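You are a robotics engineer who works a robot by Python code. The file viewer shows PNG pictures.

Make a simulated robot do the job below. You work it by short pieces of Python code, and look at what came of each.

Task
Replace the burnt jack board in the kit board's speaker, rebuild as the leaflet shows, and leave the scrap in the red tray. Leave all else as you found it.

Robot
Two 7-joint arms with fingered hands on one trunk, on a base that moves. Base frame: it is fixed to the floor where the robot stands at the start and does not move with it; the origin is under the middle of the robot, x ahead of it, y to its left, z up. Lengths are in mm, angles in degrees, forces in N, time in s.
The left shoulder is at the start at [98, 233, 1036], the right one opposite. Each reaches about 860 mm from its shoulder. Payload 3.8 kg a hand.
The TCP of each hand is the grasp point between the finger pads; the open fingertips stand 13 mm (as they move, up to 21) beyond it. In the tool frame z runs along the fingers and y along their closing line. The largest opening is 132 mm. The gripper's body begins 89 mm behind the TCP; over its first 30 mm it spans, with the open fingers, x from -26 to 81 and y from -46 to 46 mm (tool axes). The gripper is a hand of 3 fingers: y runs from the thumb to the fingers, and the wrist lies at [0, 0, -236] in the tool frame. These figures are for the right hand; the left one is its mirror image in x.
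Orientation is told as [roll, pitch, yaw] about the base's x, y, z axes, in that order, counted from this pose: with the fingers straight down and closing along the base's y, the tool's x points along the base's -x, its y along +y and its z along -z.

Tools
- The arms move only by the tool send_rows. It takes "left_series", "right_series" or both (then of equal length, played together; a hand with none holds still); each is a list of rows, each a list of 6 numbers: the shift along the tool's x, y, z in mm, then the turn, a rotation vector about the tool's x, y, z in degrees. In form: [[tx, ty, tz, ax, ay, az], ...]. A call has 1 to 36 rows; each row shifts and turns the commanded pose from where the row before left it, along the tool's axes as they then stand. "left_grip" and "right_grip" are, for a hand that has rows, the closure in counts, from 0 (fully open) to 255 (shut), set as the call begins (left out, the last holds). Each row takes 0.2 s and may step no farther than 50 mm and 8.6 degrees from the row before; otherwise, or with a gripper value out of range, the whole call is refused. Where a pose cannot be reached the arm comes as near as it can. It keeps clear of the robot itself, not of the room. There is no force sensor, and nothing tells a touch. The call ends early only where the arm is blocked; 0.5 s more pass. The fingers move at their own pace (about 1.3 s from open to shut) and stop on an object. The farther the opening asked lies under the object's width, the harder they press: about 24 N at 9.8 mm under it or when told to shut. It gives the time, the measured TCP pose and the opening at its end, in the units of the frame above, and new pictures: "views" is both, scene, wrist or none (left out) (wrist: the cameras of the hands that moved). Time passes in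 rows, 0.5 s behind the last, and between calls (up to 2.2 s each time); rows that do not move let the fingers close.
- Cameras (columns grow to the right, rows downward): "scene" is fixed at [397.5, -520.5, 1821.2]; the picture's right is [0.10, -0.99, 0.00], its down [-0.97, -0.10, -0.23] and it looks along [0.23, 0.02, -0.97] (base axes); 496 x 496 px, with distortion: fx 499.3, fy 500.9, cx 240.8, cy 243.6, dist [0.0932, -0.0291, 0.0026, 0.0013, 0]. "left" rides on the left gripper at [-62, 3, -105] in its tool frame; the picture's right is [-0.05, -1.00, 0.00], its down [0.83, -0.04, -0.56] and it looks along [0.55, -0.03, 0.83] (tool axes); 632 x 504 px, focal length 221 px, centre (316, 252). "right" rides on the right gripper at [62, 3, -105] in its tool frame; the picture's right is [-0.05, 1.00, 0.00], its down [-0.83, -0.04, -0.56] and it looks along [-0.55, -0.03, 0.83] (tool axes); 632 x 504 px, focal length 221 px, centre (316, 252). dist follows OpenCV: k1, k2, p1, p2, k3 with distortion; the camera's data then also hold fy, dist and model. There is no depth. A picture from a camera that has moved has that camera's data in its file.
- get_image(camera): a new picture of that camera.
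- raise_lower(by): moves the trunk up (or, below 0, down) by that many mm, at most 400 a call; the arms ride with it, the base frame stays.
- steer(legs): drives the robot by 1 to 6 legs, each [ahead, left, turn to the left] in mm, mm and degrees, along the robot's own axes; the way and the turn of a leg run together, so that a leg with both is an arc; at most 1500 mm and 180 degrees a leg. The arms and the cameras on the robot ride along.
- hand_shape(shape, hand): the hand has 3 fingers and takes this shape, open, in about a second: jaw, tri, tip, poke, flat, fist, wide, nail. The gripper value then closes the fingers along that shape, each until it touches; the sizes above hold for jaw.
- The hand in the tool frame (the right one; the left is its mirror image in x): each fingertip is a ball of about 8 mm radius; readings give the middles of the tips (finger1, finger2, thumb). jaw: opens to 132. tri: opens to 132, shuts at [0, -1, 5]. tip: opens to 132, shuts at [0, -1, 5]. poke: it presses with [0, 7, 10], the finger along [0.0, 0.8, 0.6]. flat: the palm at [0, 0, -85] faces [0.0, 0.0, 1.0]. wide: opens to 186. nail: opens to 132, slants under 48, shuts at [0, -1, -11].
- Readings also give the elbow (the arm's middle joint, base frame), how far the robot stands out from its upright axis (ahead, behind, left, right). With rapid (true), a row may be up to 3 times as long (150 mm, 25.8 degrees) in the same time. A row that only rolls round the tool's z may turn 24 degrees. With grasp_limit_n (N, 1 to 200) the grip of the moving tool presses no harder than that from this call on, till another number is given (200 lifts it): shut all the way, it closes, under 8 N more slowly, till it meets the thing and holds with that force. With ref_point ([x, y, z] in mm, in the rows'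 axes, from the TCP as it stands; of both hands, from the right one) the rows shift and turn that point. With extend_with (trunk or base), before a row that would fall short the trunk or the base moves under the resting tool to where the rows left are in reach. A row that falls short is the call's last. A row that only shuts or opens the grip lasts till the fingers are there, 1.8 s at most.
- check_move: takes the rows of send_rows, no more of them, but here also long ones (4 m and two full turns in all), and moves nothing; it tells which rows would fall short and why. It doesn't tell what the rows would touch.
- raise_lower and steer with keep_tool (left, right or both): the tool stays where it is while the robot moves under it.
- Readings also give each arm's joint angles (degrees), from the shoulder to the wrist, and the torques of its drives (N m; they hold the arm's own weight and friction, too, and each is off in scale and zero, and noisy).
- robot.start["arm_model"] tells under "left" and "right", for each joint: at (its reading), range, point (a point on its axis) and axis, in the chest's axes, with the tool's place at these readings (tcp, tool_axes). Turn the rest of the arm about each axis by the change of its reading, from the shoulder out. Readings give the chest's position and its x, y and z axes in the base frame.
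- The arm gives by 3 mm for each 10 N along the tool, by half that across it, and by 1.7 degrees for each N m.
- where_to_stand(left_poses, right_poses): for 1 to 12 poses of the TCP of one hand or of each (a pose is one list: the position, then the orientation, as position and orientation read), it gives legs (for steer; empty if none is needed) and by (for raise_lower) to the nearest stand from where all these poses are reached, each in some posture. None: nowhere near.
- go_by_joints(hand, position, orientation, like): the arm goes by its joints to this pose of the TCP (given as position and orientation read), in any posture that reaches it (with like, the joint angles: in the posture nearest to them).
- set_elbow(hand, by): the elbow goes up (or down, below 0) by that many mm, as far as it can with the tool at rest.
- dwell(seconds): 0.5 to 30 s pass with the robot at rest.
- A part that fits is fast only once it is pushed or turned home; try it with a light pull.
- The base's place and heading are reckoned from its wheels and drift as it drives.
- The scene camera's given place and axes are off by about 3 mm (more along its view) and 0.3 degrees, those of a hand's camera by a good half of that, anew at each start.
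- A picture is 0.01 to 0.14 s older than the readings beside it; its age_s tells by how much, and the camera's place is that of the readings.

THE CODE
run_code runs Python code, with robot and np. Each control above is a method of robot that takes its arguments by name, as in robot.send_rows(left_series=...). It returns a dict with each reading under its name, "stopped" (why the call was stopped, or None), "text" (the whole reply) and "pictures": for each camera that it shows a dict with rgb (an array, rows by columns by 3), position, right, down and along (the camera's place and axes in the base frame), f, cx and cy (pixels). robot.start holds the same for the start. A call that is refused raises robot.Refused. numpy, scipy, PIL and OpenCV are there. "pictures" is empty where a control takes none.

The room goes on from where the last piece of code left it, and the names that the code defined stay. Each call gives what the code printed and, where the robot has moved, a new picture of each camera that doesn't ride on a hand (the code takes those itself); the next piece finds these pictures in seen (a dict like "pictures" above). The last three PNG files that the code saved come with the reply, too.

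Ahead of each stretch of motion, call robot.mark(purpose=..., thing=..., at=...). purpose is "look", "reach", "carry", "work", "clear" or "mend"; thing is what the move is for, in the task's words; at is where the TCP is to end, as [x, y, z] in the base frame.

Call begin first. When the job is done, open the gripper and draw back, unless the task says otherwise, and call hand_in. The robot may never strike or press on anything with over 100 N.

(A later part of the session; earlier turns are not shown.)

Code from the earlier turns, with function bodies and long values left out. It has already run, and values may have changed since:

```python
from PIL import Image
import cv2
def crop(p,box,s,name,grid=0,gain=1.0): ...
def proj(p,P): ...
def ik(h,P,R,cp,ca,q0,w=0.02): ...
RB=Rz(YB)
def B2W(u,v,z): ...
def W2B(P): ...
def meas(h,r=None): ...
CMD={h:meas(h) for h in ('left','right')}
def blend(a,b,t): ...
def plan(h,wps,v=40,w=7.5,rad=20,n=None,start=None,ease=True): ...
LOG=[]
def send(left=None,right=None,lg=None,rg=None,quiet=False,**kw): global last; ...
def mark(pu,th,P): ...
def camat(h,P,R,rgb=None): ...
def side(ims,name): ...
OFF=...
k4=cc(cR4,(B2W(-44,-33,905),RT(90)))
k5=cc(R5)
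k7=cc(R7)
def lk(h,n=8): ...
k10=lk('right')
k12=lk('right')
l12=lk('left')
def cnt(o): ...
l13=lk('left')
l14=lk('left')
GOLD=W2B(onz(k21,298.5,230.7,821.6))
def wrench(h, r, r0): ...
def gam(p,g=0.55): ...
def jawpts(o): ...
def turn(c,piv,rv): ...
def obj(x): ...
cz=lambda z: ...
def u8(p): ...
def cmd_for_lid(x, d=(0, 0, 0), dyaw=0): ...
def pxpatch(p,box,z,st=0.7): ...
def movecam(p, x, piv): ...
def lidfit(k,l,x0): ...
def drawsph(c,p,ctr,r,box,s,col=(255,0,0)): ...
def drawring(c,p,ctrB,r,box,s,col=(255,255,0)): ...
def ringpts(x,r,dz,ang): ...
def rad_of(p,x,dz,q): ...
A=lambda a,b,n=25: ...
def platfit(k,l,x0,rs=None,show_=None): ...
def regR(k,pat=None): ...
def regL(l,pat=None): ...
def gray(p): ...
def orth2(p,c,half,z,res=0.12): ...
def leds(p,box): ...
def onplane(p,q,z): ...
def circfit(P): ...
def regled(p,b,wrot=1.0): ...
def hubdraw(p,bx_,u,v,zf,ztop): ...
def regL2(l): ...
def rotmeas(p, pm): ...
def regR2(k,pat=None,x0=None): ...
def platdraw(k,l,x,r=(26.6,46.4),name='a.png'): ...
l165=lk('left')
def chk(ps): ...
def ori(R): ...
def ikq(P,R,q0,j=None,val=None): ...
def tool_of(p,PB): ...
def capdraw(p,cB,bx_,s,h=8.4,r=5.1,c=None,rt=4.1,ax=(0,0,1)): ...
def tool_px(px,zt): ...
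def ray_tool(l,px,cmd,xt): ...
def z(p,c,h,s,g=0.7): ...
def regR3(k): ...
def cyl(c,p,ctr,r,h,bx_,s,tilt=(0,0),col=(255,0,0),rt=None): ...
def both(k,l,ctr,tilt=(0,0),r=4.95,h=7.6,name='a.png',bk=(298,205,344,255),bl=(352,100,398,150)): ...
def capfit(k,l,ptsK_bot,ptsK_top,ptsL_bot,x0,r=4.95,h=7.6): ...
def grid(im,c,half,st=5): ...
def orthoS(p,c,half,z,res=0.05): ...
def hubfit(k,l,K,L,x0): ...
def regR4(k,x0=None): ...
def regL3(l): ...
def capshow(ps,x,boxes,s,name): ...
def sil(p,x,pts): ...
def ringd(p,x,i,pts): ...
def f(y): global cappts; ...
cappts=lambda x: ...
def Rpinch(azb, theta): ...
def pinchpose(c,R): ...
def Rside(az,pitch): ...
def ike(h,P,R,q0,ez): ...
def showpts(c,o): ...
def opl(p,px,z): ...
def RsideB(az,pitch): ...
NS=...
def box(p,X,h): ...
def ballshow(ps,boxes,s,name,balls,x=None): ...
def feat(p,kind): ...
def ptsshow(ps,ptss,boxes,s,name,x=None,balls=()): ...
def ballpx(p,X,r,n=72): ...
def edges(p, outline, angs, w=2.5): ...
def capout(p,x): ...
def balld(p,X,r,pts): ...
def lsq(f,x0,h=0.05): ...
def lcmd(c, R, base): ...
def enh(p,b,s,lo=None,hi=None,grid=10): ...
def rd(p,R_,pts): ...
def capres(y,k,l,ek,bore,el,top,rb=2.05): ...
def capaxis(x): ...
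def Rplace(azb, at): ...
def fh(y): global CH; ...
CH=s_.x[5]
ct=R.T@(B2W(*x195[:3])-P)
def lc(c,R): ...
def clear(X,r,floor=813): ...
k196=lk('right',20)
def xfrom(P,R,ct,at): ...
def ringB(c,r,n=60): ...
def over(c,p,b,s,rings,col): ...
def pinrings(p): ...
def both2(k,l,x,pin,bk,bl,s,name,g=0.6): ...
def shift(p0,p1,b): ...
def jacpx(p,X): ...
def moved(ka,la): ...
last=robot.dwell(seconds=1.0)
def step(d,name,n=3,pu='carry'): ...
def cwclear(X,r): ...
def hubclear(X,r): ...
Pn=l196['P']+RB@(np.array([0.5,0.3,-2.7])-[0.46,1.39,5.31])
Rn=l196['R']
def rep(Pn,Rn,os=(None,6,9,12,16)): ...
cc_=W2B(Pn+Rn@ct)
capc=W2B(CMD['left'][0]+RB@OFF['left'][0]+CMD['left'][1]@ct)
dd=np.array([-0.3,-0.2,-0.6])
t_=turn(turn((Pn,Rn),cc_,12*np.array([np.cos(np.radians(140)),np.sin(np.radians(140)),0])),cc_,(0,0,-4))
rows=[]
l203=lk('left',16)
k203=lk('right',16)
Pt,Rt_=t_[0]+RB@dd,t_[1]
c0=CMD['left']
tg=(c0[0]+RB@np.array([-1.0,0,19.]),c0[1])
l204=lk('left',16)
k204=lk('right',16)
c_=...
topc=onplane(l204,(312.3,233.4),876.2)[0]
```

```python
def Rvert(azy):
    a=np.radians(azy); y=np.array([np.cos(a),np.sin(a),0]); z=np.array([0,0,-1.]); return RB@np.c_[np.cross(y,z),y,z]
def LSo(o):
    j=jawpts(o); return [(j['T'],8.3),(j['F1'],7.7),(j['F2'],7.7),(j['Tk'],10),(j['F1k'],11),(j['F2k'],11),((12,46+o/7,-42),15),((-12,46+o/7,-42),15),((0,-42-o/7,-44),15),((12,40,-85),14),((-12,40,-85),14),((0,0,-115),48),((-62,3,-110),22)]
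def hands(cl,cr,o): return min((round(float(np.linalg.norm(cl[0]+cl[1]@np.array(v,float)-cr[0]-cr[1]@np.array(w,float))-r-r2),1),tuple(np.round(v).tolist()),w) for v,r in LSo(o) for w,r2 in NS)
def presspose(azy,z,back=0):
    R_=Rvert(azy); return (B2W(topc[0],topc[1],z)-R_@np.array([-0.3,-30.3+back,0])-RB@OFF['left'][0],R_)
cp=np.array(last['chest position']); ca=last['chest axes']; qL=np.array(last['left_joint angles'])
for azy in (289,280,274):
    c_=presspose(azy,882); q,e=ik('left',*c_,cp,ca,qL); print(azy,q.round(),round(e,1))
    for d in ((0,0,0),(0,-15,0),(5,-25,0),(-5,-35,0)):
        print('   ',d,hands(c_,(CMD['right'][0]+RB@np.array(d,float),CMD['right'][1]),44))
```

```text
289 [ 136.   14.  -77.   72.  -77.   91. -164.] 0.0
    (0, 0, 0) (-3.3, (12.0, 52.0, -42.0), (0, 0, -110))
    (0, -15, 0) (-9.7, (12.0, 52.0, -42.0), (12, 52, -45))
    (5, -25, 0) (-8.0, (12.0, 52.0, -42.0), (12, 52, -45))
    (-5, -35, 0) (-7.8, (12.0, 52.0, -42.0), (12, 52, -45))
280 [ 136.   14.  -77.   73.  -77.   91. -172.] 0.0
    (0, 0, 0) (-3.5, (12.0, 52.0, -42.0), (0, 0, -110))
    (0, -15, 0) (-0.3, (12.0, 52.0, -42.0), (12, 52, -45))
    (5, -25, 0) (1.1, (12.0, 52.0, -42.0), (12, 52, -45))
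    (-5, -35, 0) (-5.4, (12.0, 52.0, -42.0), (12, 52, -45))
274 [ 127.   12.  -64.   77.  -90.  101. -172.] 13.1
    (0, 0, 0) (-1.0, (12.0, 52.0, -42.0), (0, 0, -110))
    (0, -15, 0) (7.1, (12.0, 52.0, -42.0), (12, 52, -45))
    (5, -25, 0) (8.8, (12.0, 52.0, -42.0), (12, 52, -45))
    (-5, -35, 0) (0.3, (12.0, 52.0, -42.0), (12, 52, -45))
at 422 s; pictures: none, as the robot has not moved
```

```python
AZ=288
hov=presspose(AZ,876.2+12.6+5)
RB2=(CMD['right'][0]+RB@np.array([3,-68,7.]),CMD['right'][1])
rp=plan('right',[RB2],n=5); lp=[CMD['left']]+plan('left',[(blend(CMD['left'],hov,0.6)[0]+[0,0,2.5],blend(CMD['left'],hov,0.6)[1]),hov],n=6,rad=8)
rr=rp+[rp[-1]]*(len(lp)-len(rp))
print(hands(CMD['left'],CMD['right'],44),[hands(a,b,44)[0] for a,b in zip(lp,rr)])
j=jawpts(44); print([[round(float(W2B(P_+R_@j[k])[2]),1) for k in ('Tn','F1n','F2n')] for P_,R_ in lp])
print(proj(camat('right',*RB2),[B2W(-57,-33,872)]))
assert min(hands(a,b,44)[0] for a,b in zip(lp,rr))>4 and hands(CMD['left'],CMD['right'],44)[0]>3
mark('reach','gold cap',hov[0])
r=send(left=lp,right=rp,lg=cnt(44),grasp_limit_n=4); print(last['left_fingertips']); r_h=last
l205=lk('left',12); k205=lk('right',16)
bk=box(k205,B2W(-57,-33,878),36); bk=(bk[0],max(bk[1],0),bk[2],max(bk[1],0)+72)
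P,R=l205['P'],l205['R']; tb=np.array(last['left_fingertips'][2])
ptsshow([k205,l205],[[],[]],[bk,box(l205,B2W(-57,-33,880),36)],11,'a.png',np.r_[topc[:2],876.2-CH/2,0,90],[(P+R@tb,8.3)])
```

```text
(5.6, (12.0, 52.0, -42.0), (12, 52, -45)) [8.3, 14.9, 22.4, 24.0, 20.0, 14.4, 12.2]
[[879.9, 881.1, 876.3], [880.2, 881.2, 877.0], [881.0, 881.6, 878.4], [881.3, 881.5, 879.4], [880.6, 880.5, 879.4], [879.5, 879.1, 878.8], [879.1, 878.6, 878.6]]
[[347.95  20.32]]
left B [-48.3  -61.27 893.4 ] err [-1.02  0.86  0.3 ] [ 0.16  0.16 -0.15] open 43.5 q [137.2, 14.0, -76.5, 71.6, -76.0, 92.2, -165.1] elbow [ -92.25  232.87 1114.2 ]
right B [  26.59 -123.58  892.  ] err [0.19 1.3  0.41] [-0.11 -0.03  0.07] open 0.0 q [82.8, 102.6, -76.3, 104.5, 15.3, 52.0, 45.8] elbow [-283.13 -427.66 1073.2 ]
[[-12.5, 30.7, 5.1], [11.4, 29.9, 6.3], [-1.0, -30.9, 4.1]]
left settled B [-47.35 -61.92 893.19] minus cmd [-0.07  0.21  0.09] [0.18, 0.17, -0.2]
right settled B [  26.22 -125.12  893.64] minus cmd [-0.17 -0.24  2.05] [-0.11, -0.17, -0.02]
at 424 s; pictures: scene, a.png
```

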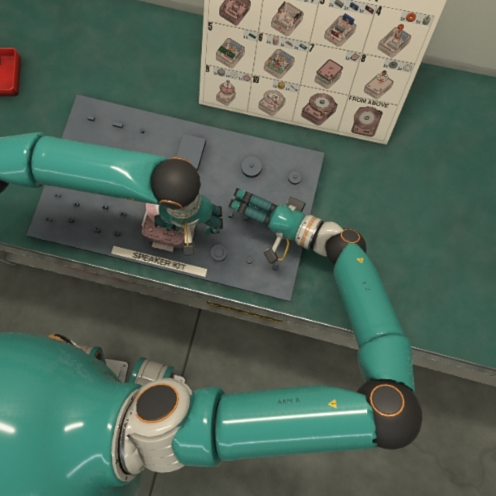

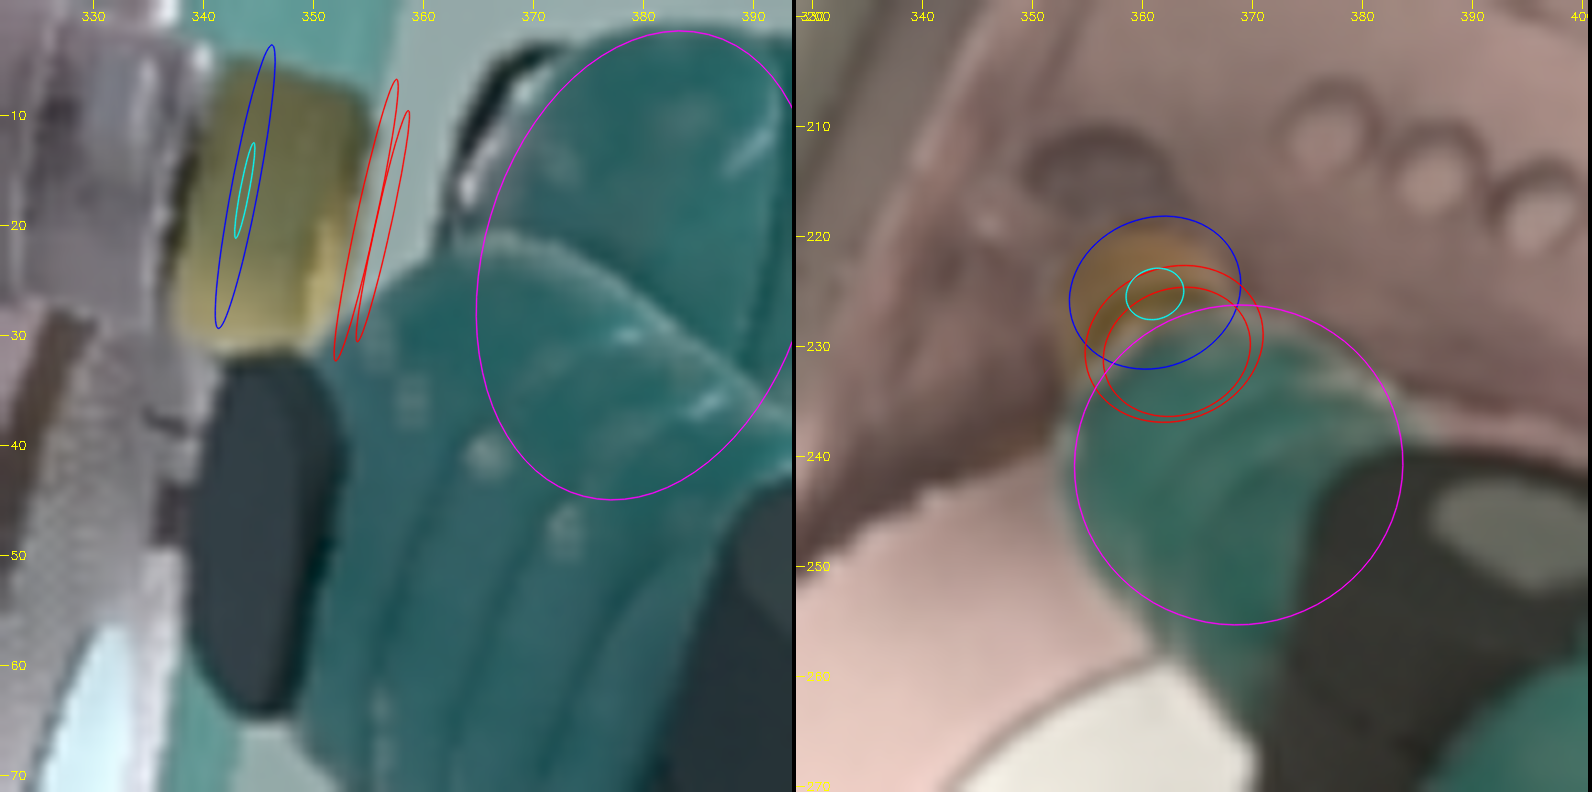

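```python
c0=CMD['left']; yv=c0[1][:,1]
rows=[(c0[0]+np.array([0,0,-dz])-yv*b,c0[1]) for dz,b in ((2,0),(4.5,0),(7,0.5),(9.3,1.2),(11.3,1.8),(13,2.3),(13.8,2.5))]
mark('work','gold cap',rows[-1][0])
r=send(left=rows,grasp_limit_n=200); print(last['left_fingertips'],'wrench',wrench('left',last,r_h))
l206=lk('left',8); k206=lk('right',12)
side([crop(gam(k205,0.7),(300,0,380,70),10,None,grid=5),crop(gam(k206,0.7),(300,0,380,70),10,None,grid=5)],'a.png')
side([crop(gam(l205,0.7),(320,180,420,280),7,None,grid=10),crop(gam(l206,0.7),(320,180,420,280),7,None,grid=10)],'b.png')
```

```text
left B [-49.8  -59.26 884.9 ] err [-1.75  0.49  5.6 ] [ 0.38  0.12 -0.15] open 43.4 q [136.4, 14.2, -77.0, 72.8, -76.7, 91.6, -164.5] elbow [ -89.38  235.41 1106.  ]
[[-12.5, 30.7, 5.1], [11.4, 29.9, 6.3], [0.2, -30.9, 4.2]] wrench [  1.2  -2.9  -9.1 355.  159.5  88.2]
left settled B [-48.79 -60.58 883.14] minus cmd [-0.74 -0.83  3.84] [0.32, -0.02, -0.07]
right settled B [  25.86 -124.84  893.77] minus cmd [-0.54  0.04  2.19] [-0.1, -0.19, -0.01]
at 426 s; pictures: scene, a.png, b.png
```

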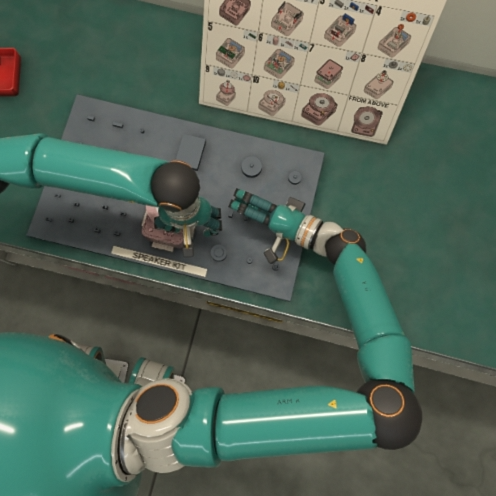

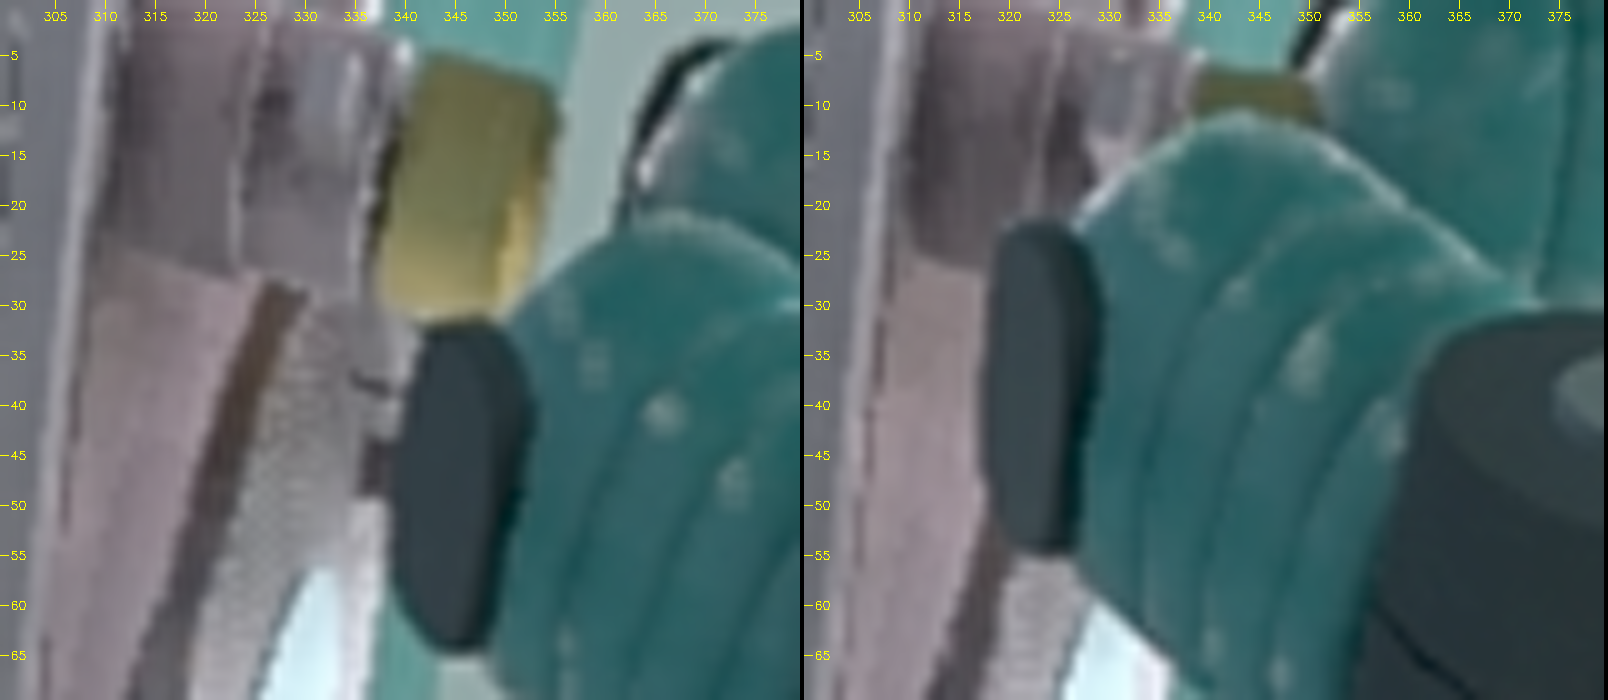

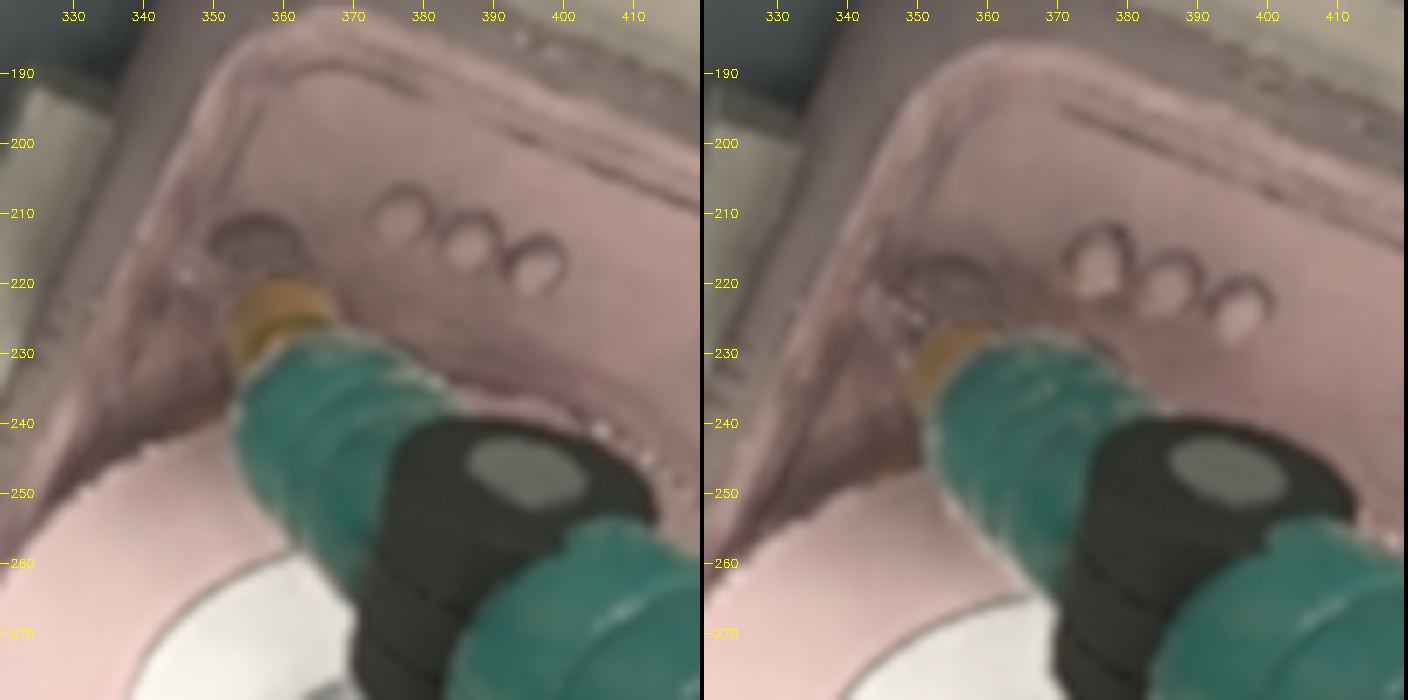

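```python
c0=CMD['left']
rows=[(c0[0]+np.array([0,0,-dz]),c0[1]) for dz in (1.3,2.4,2.4)]
up_=[(c0[0]+np.array([0,0,dz])+yv*b,c0[1]) for dz,b in ((1,0.3),(6,1.0),(11,1.0),(13,0))]
mark('work','gold cap',rows[-1][0])
r=send(left=rows+up_); print(last['left_fingertips']); r_h=last
l207=lk('left',12); k207=lk('right',16)
side([crop(gam(k205,0.7),(300,0,380,70),10,None,grid=5),crop(gam(k207,0.7),(300,0,380,70),10,None,grid=5)],'a.png')
side([crop(gam(l205,0.7),(320,180,420,280),7,None,grid=10),crop(gam(l207,0.7),(320,180,420,280),7,None,grid=10)],'b.png')
```

```text
left B [-49.69 -58.64 893.4 ] err [-1.64  1.12  1.1 ] [-0.13  0.06 -0.15] open 43.3 q [137.0, 14.7, -76.3, 72.9, -76.3, 92.0, -164.5] elbow [ -88.95  238.09 1112.8 ]
[[-12.5, 30.7, 5.1], [11.4, 29.9, 6.3], [-0.3, -32.0, 4.8]]
left settled B [-49.04 -59.4  894.25] minus cmd [-0.99  0.35  1.95] [-0.04, -0.07, -0.22]
right settled B [  26.16 -124.89  893.89] minus cmd [-0.23 -0.01  2.3 ] [-0.1, -0.19, -0.0]
at 428 s; pictures: scene, a.png, b.png
```

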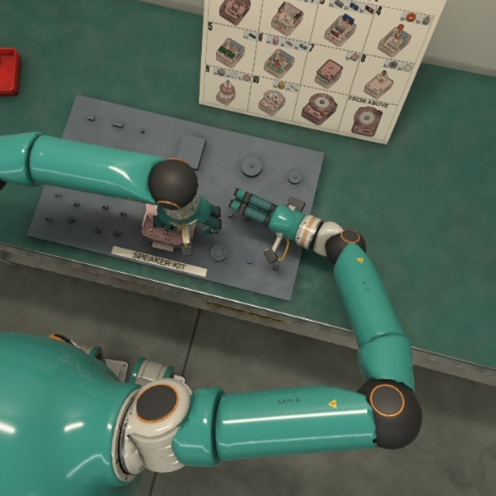

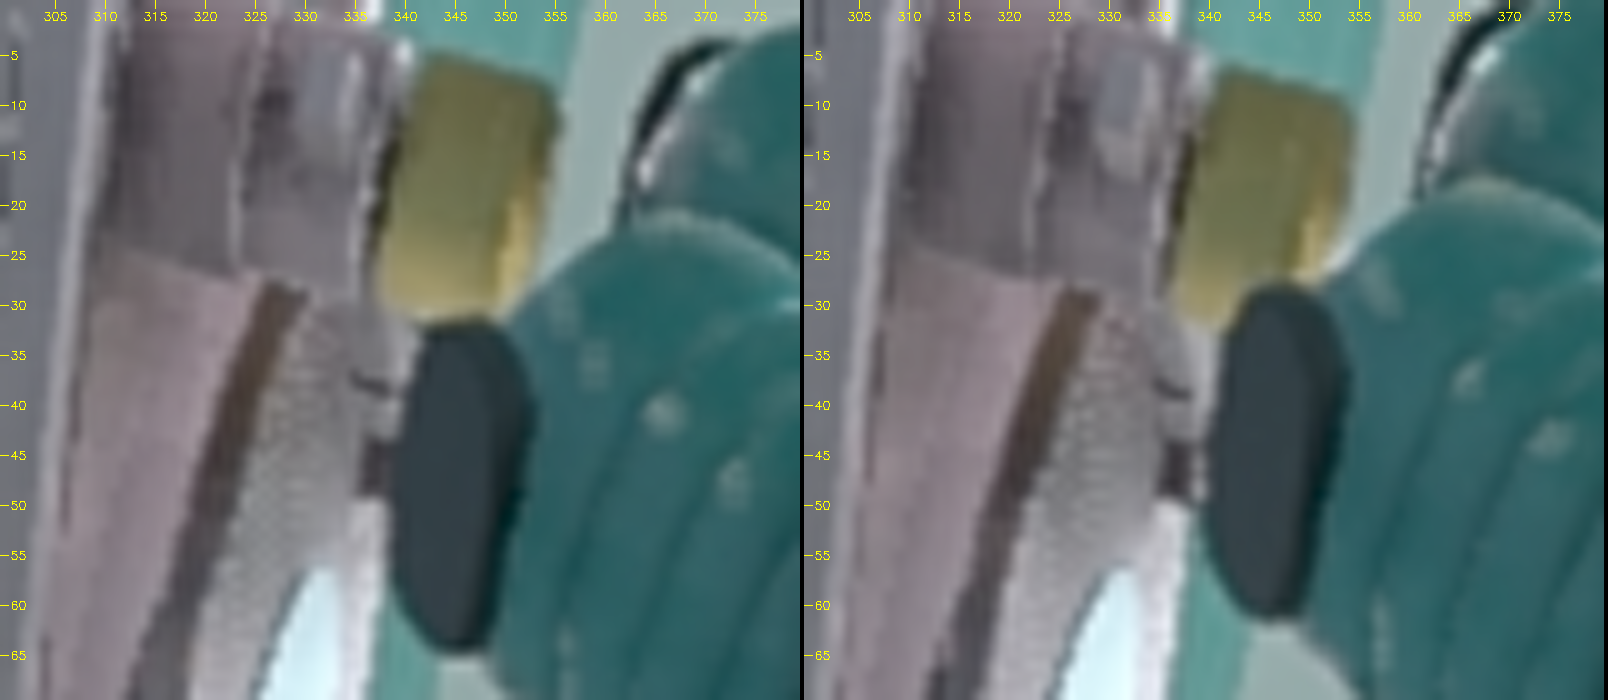

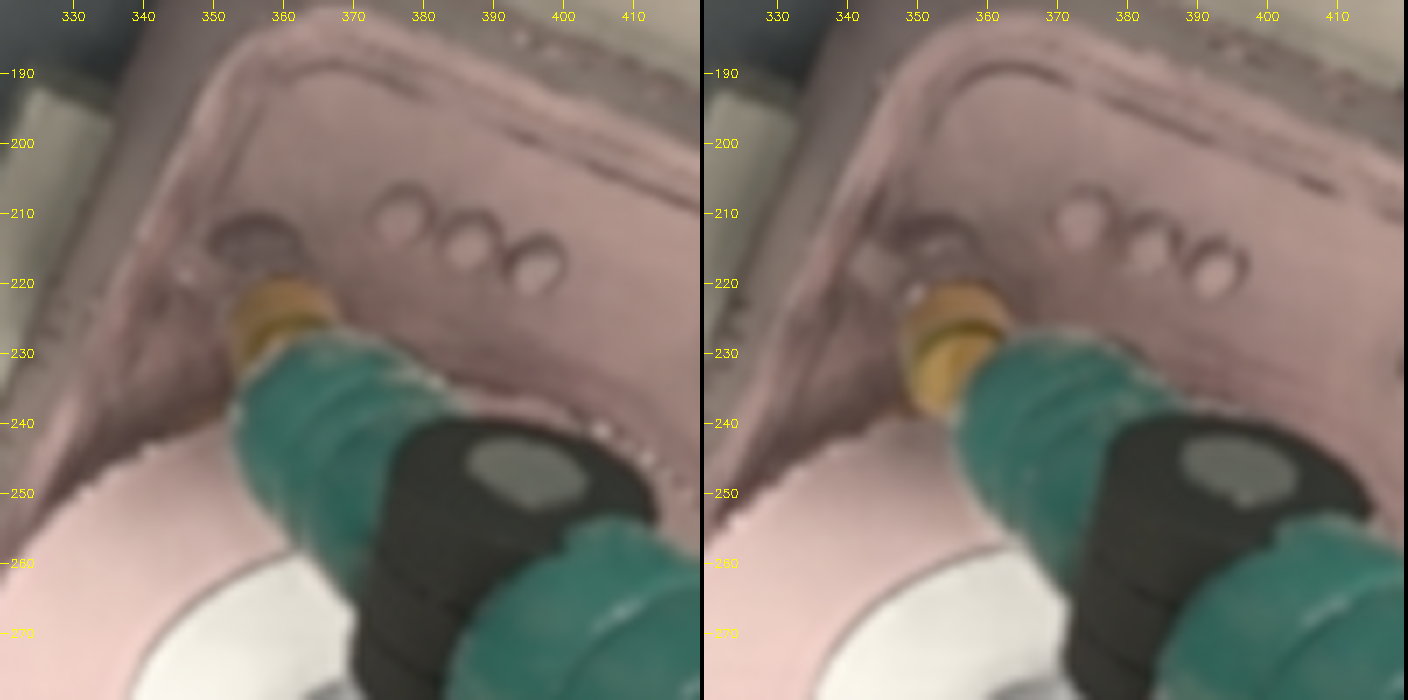

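```python
Jb=jacpx(k207,B2W(-57,-34,872)); print(Jb)
print('shell',shift(k205,k207,(296,30,330,70)),'post',shift(k205,k207,(308,2,324,28)),'hub',shift(k205,k207,(322,0,336,30)),'cap top',shift(k205,k207,(346,2,359,22)),'cap bottom',shift(k205,k207,(338,2,346,31)))
import re
names=sorted([n for n in globals() if re.fullmatch(r'[lkr]\d+[a-z]?',n) and isinstance(globals()[n],dict) and 'rgb' in globals()[n] and globals()[n]['rgb'] is not None],key=lambda n:int(re.findall(r'\d+',n)[0]))
print([(n,W2B(globals()[n]['position']).round().tolist()) for n in names[:45]])
print(GOLD)
```

```text
[[-0.51  0.21  1.69]
 [ 2.5   0.03  0.47]]
shell ([-0.29, -1.14], np.float64(0.96)) post ([-0.58, 0.41], np.float64(0.96)) hub ([-0.68, 0.72], np.float64(0.94)) cap top ([-1.0, 1.44], np.float64(0.98)) cap bottom ([-1.34, 1.31], np.float64(0.87))
[('k4', [-45.0, -96.0, 1013.0]), ('k5', [-58.0, -96.0, 1001.0]), ('k7', [-114.0, -58.0, 995.0]), ('k8', [-113.0, -58.0, 983.0]), ('l8', [-24.0, 291.0, 989.0]), ('k9', [-113.0, -58.0, 983.0]), ('l9', [-24.0, 291.0, 989.0]), ('k10', [-113.0, -58.0, 989.0]), ('l10', [-24.0, 291.0, 989.0]), ('k11', [-113.0, -58.0, 984.0]), ('l11', [-24.0, 291.0, 989.0]), ('k12', [-110.0, -47.0, 995.0]), ('l12', [-24.0, 161.0, 951.0]), ('k13', [-104.0, -70.0, 1000.0]), ('l13', [-24.0, 104.0, 932.0]), ('k14', [-79.0, -22.0, 1001.0]), ('l14', [-24.0, 104.0, 932.0]), ('k15', [-113.0, -61.0, 999.0]), ('k16', [-109.0, -53.0, 983.0]), ('l16', [-24.0, 104.0, 932.0]), ('k17', [-109.0, -53.0, 983.0]), ('k18', [-109.0, -53.0, 992.0]), ('l18', [-24.0, 104.0, 932.0]), ('k19', [-141.0, -187.0, 981.0]), ('k20', [-142.0, -187.0, 945.0]), ('l20', [-24.0, 104.0, 932.0]), ('k21', [-142.0, -173.0, 952.0]), ('k22', [-63.0, -71.0, 992.0]), ('l22', [-24.0, 104.0, 932.0]), ('l22c', [-24.0, 106.0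, 934.0]), ('k23', [-64.0, -72.0, 967.0]), ('l23', [-24.0, 104.0, 932.0]), ('k24', [-64.0, -72.0, 967.0]), ('l24', [-24.0, 104.0, 932.0]), ('k25', [-64.0, -72.0, 981.0]), ('l25', [-24.0, 104.0, 932.0]), ('k26', [11.0, -193.0, 945.0]), ('l26', [-24.0, 104.0, 932.0]), ('k27', [11.0, -192.0, 928.0]), ('l27', [-24.0, 104.0, 932.0]), ('k28', [11.0, -192.0, 928.0]), ('k29', [26.0, -164.0, 993.0]), ('k30', [52.0, -0.0, 995.0]), ('l30', [-24.0, 104.0, 932.0]), ('k31', [52.0, 2.0, 971.0])]
[-103.1  -164.98  821.6 ]
at 428 s; pictures: none, as the robot has not moved
```

```python
b=(355,118,397,164)
side([crop(gam(p,0.7),b,13,None,grid=5) for p in (l13,l14,l165)],'a.png')
side([crop(gam(p,0.7),box(p,B2W(-57,-33,868),20),13,None,grid=5) for p in (l12,k4,k5)],'b.png')
side([crop(gam(p,0.7),box(p,B2W(-57,-33,868),20),13,None,grid=5) for p in (k7,k10,k12)],'c.png')
```

```text
at 428 s; pictures: a.png, b.png, c.png
```

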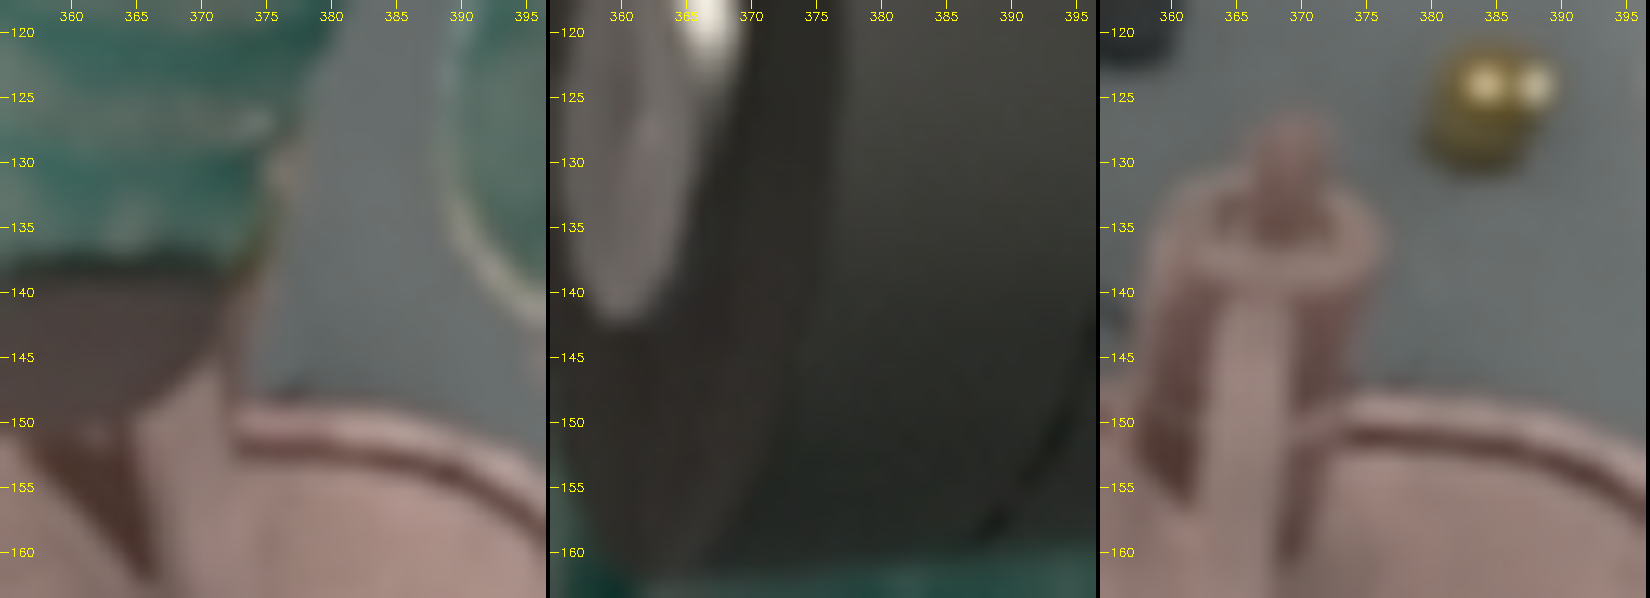

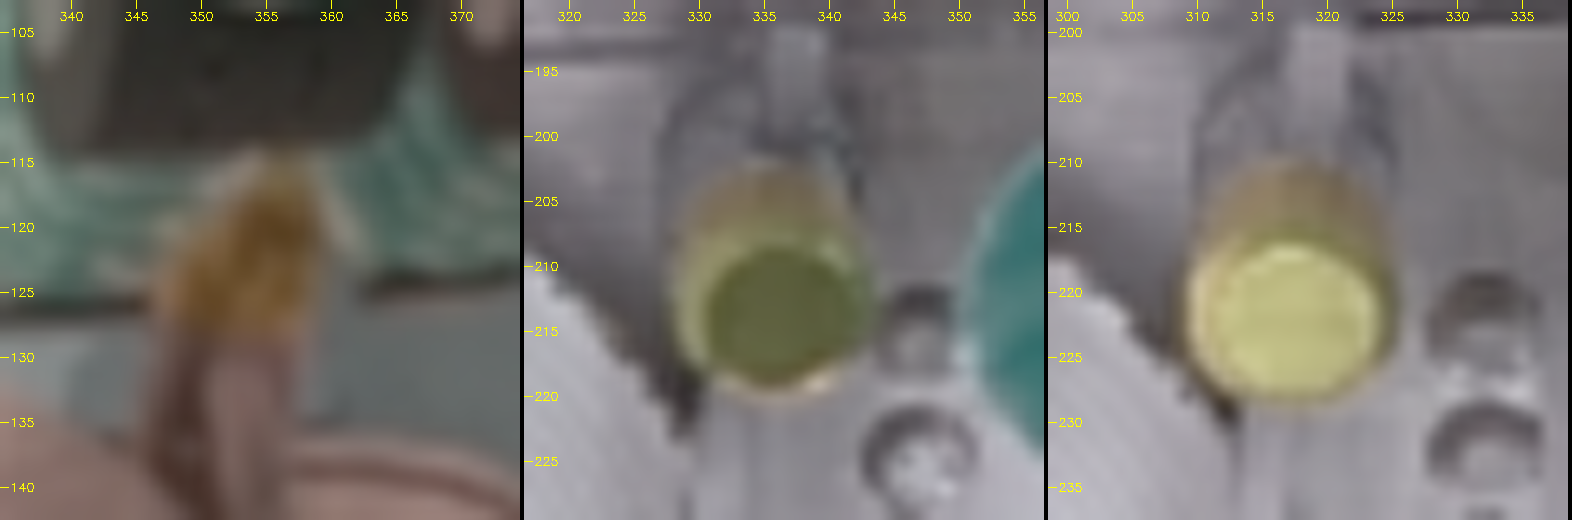

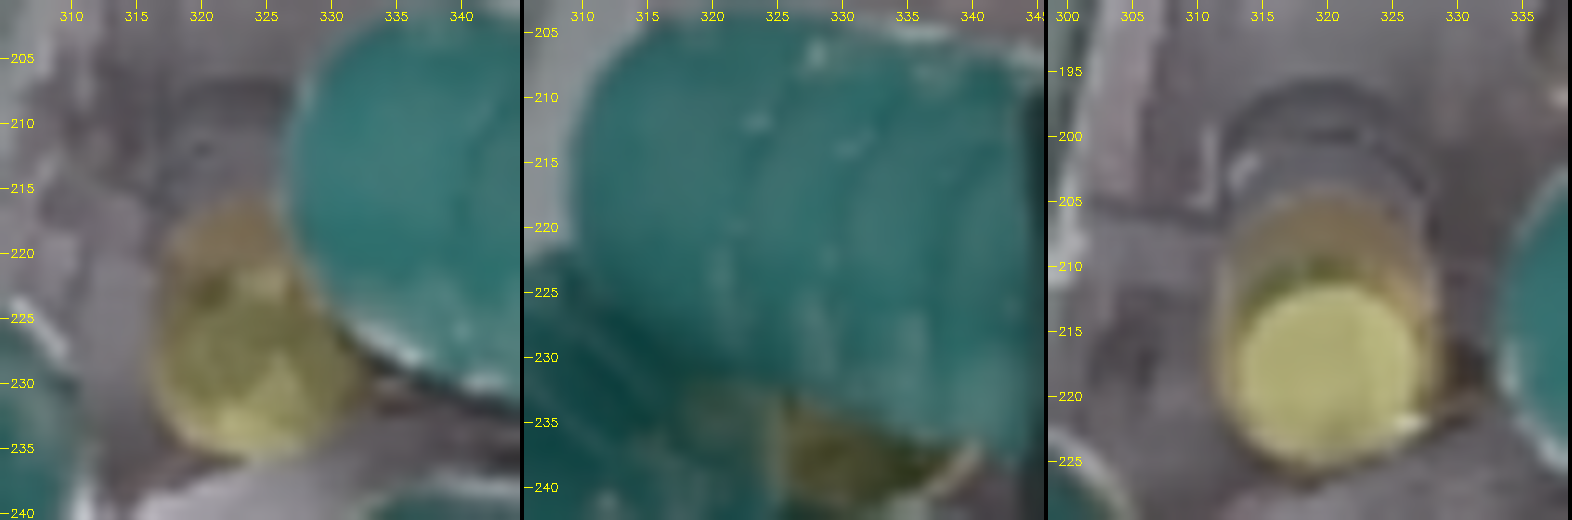

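```python
CH=8.0
el=[(348.2,228),(349,224),(352,220.8),(356,219.9),(360,221.3),(362.5,224.5),(348.8,233),(351,237.7),(353.5,239)]
s_=lsq(lambda y:np.array(sil(l207,np.r_[y,871.9,0,90],el)),[-57,-34.4]); xc=np.r_[s_.x,871.9,0,90]; print(xc,np.std(s_.fun))
ptsshow([l207],[el],[(335,205,380,250)],16,'a.png',xc)
Rv=CMD['left'][1]
PCp=np.array([6.0,0.5,4.4])
pin_=(B2W(xc[0],xc[1],873.4)-Rv@PCp-RB@OFF['left'][0],Rv)
pinL=np.array([xc[0],xc[1],871.6]); rep(pin_[0]+RB@OFF['left'][0],Rv,(None,15))
q,e=ik('left',*pin_,cp,ca,np.array(last['left_joint angles'])); print(q,e)
```

```text
[-56.19 -34.63 871.9    0.    90.  ] 0.27124727309658175
None {'T': 2.9, 'F1': 3.6, 'F2': 7.4, 'Tn': 3.6, 'F1n': 4.1, 'F2n': 8.4, 'Thub': 0.2, 'F2nz': 864.0, 'capT': -2.8, 'capF': -0.7}
15 {'T': 6.3, 'F1': 5.6, 'F2': 5.5, 'Tn': 8.2, 'F1n': 6.7, 'F2n': 6.5, 'Thub': 6.4, 'F2nz': 863.0, 'capT': 4.7, 'capF': 3.4}
[ 134.83   19.1   -76.99   82.09  -77.1    90.19 -160.31] 0.0023209789564821127
at 428 s; pictures: a.png
```

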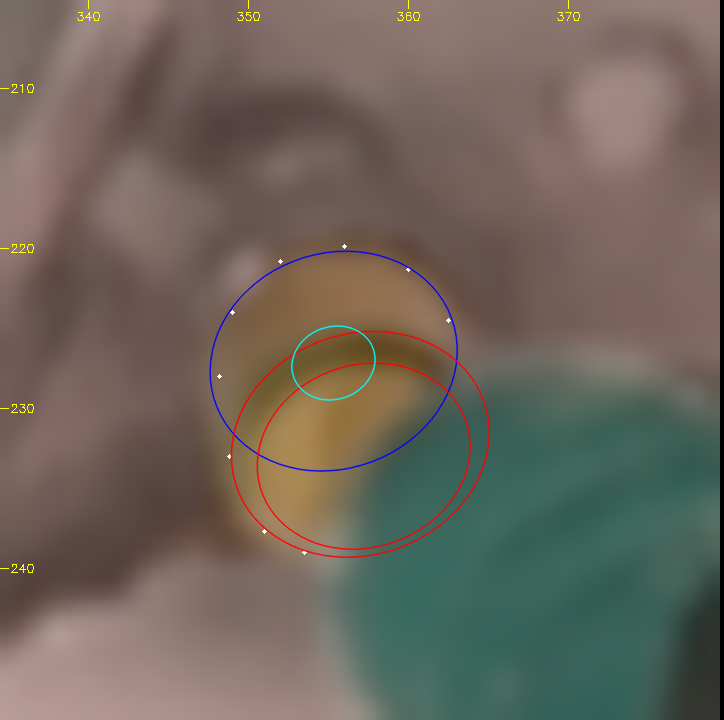

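```python
pin_=(B2W(-56.6,-34.6,872.9)-Rv@PCp-RB@OFF['left'][0],Rv)
c0=CMD['left']; over_=(np.r_[pin_[0][:2],c0[0][2]+1],Rv)
mark('reach','gold cap',pin_[0])
r=send(left=plan('left',[over_,pin_],v=7,rad=4),lg=cnt(16)); print(last['left_fingertips']); r_h=last
l208=lk('left',12); k208=lk('right',16)
P,R=l208['P'],l208['R']
ptsshow([k208,l208],[[],[]],[(310,0,380,70),(277,210,347,280)],11,'a.png',np.r_[-56.6,-34.6,871.9,0,90],[(P+R@np.array(t),r_) for t,r_ in zip(last['left_fingertips'],(7.7,7.7,8.3))])
```

```text
left B [-62.33 -34.59 877.6 ] err [-1.07  0.59  1.  ] [-0.13  0.06 -0.15] open 16.9 q [135.0, 19.5, -77.6, 82.8, -76.7, 89.5, -160.2] elbow [ -81.27  261.32 1109.  ]
[[-11.3, 16.4, 5.8], [11.5, 15.1, 6.0], [0.4, -17.4, 4.1]]
left settled B [-62.5  -34.68 877.63] minus cmd [-1.24  0.5   1.03] [-0.08, 0.03, -0.09]
right settled B [  26.16 -124.89  893.66] minus cmd [-0.23 -0.01  2.08] [-0.1, -0.17, -0.0]
at 430 s; pictures: scene, a.png
```

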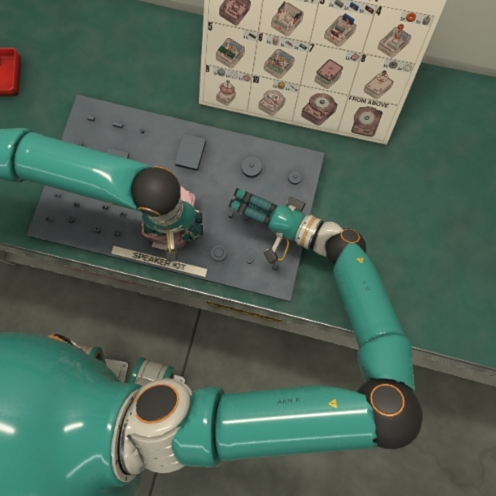

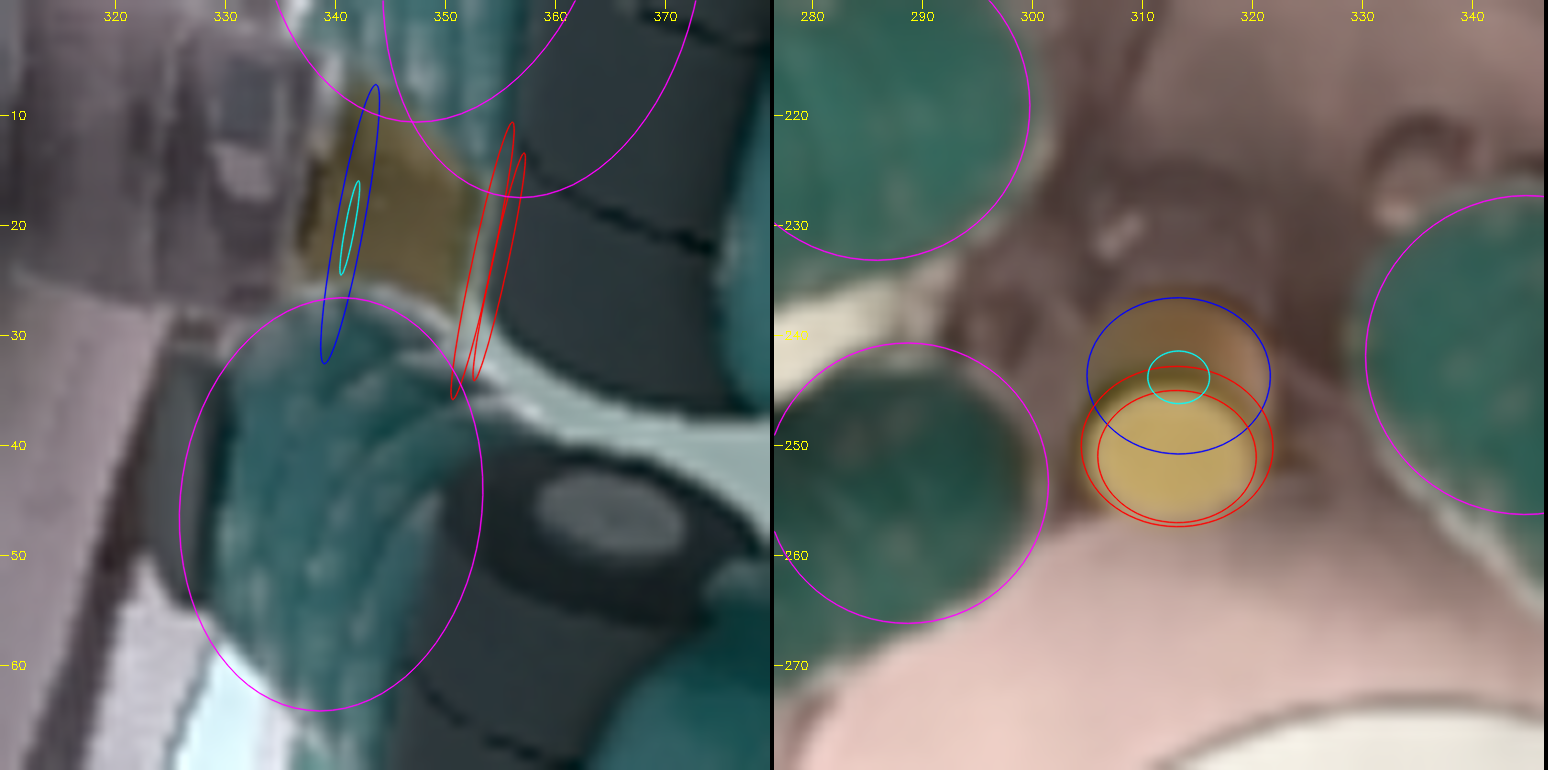

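```python
c0=CMD['left']; tg=(c0[0]+np.array([0,0,-1.4])+c0[1][:,0]*0.6,c0[1])
mark('work','gold cap',tg[0])
r=send(left=[tg]*5,lg=255,grasp_limit_n=4); print(last['left_fingertips'],wrench('left',last,r_h)); r_g=last
l209=lk('left',12); k209=lk('right',16)
side([crop(gam(k209,0.6),(300,0,380,80),10,None,grid=5),crop(gam(l209,0.7),(272,205,352,285),10,None,grid=5)],'a.png')
print('shell',shift(k208,k209,(280,30,315,70)))
```

```text
left B [-61.99 -33.43 877.7 ] err [-1.3   1.57  2.5 ] [-0.03  0.1  -0.15] open 3.4 q [134.9, 19.4, -77.6, 82.8, -76.8, 89.5, -160.2] elbow [ -81.27  261.32 1109.  ]
[[-11.9, 5.4, 4.0], [12.6, 11.1, 4.8], [0.1, -10.1, 4.3]] [  -0.2    1.5    0.5 -351.6   53.6   30.8]
left settled B [-60.62 -33.92 876.44] minus cmd [0.07 1.07 1.24] [-0.0, -0.05, -0.12]
right settled B [  26.16 -124.89  893.66] minus cmd [-0.23 -0.01  2.08] [-0.1, -0.17, -0.0]
shell ([-0.12, -0.02], np.float64(0.98))
at 431 s; pictures: scene, a.png
```

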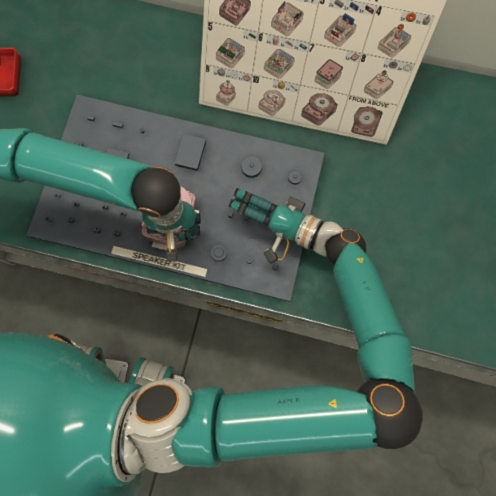

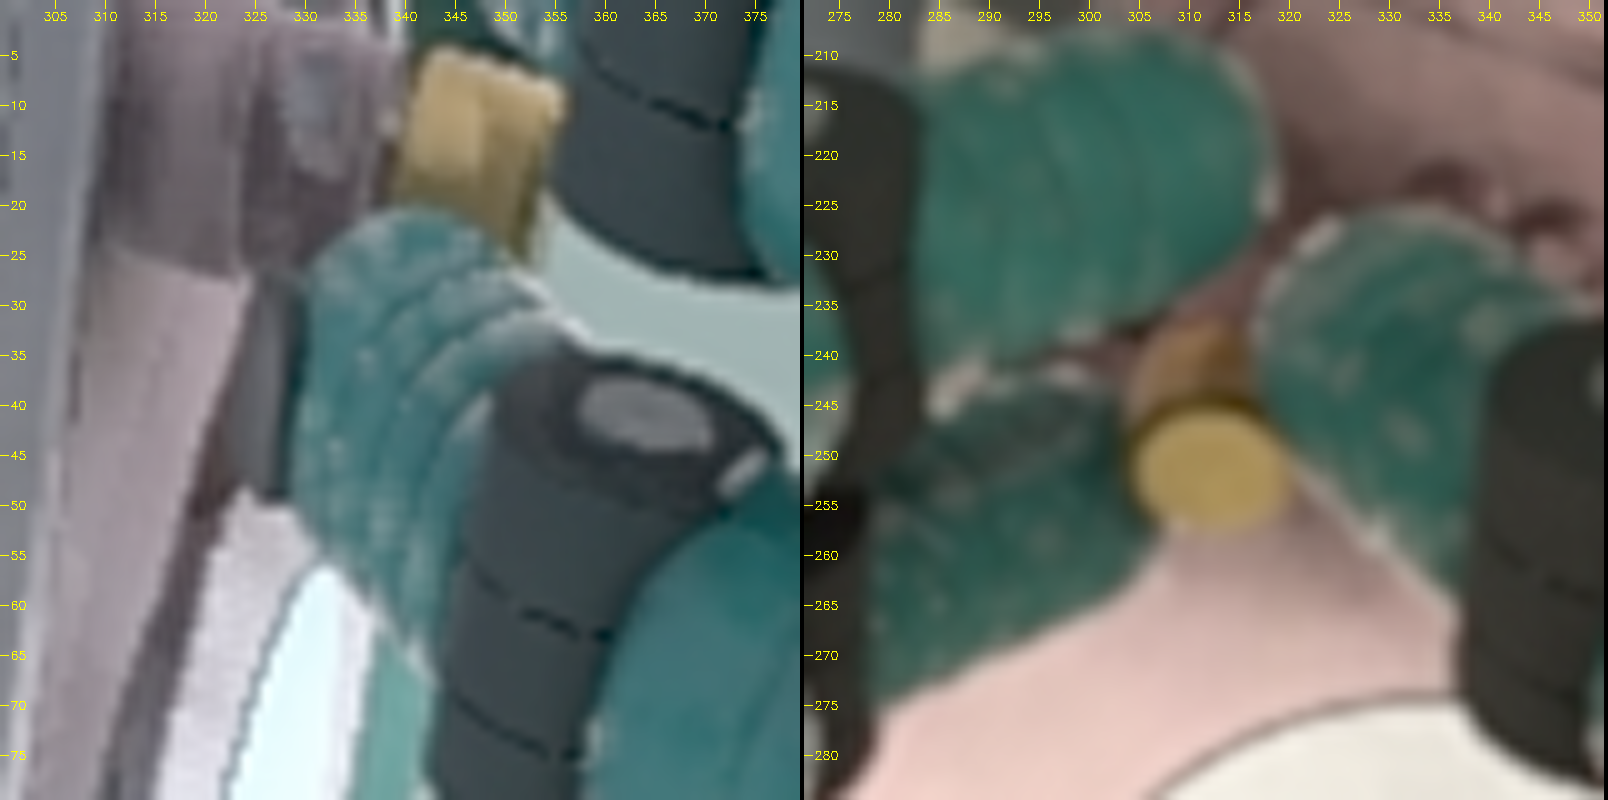

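```python
c0=CMD['left']; tg=(c0[0]+np.array([0,0,3.2]),c0[1])
mark('work','gold cap',tg[0])
r=send(left=plan('left',[tg],n=3)); print(last['left_fingertips'],wrench('left',last,r_g))
l210=lk('left',12); k210=lk('right',16)
side([crop(gam(k210,0.6),(300,0,380,80),10,None,grid=5),crop(gam(l210,0.7),(272,205,352,285),10,None,grid=5)],'a.png')
print('shell',shift(k209,k210,(280,30,315,70)),'post',shift(k209,k210,(305,2,322,26)),'cap',shift(k209,k210,(339,2,353,20)),'finger',shift(k209,k210,(345,35,380,70)))
```

```text
left B [-61.29 -33.33 880.  ] err [-0.6   1.67  1.6 ] [-0.13  0.06 -0.15] open 2.0 q [135.1, 19.5, -77.4, 82.7, -76.6, 89.7, -160.3] elbow [ -82.3   265.72 1109.6 ]
[[-11.9, 5.4, 4.0], [12.5, 11.6, 6.2], [0.1, -10.1, 4.3]] [  0.6  -0.5  -0.  230.3  43.8 -18.8]
left settled B [-61.38 -35.35 880.53] minus cmd [-0.69 -0.35  2.13] [-0.12, -0.07, -0.2]
right settled B [  26.16 -124.89  893.66] minus cmd [-0.23 -0.01  2.08] [-0.1, -0.17, -0.0]
shell ([-0.05, -0.02], np.float64(0.98)) post ([0.22, 0.03], np.float64(0.99)) cap ([5.7, 1.06], np.float64(0.91)) finger ([6.36, 1.46], np.float64(0.98))
at 432 s; pictures: scene, a.png
```

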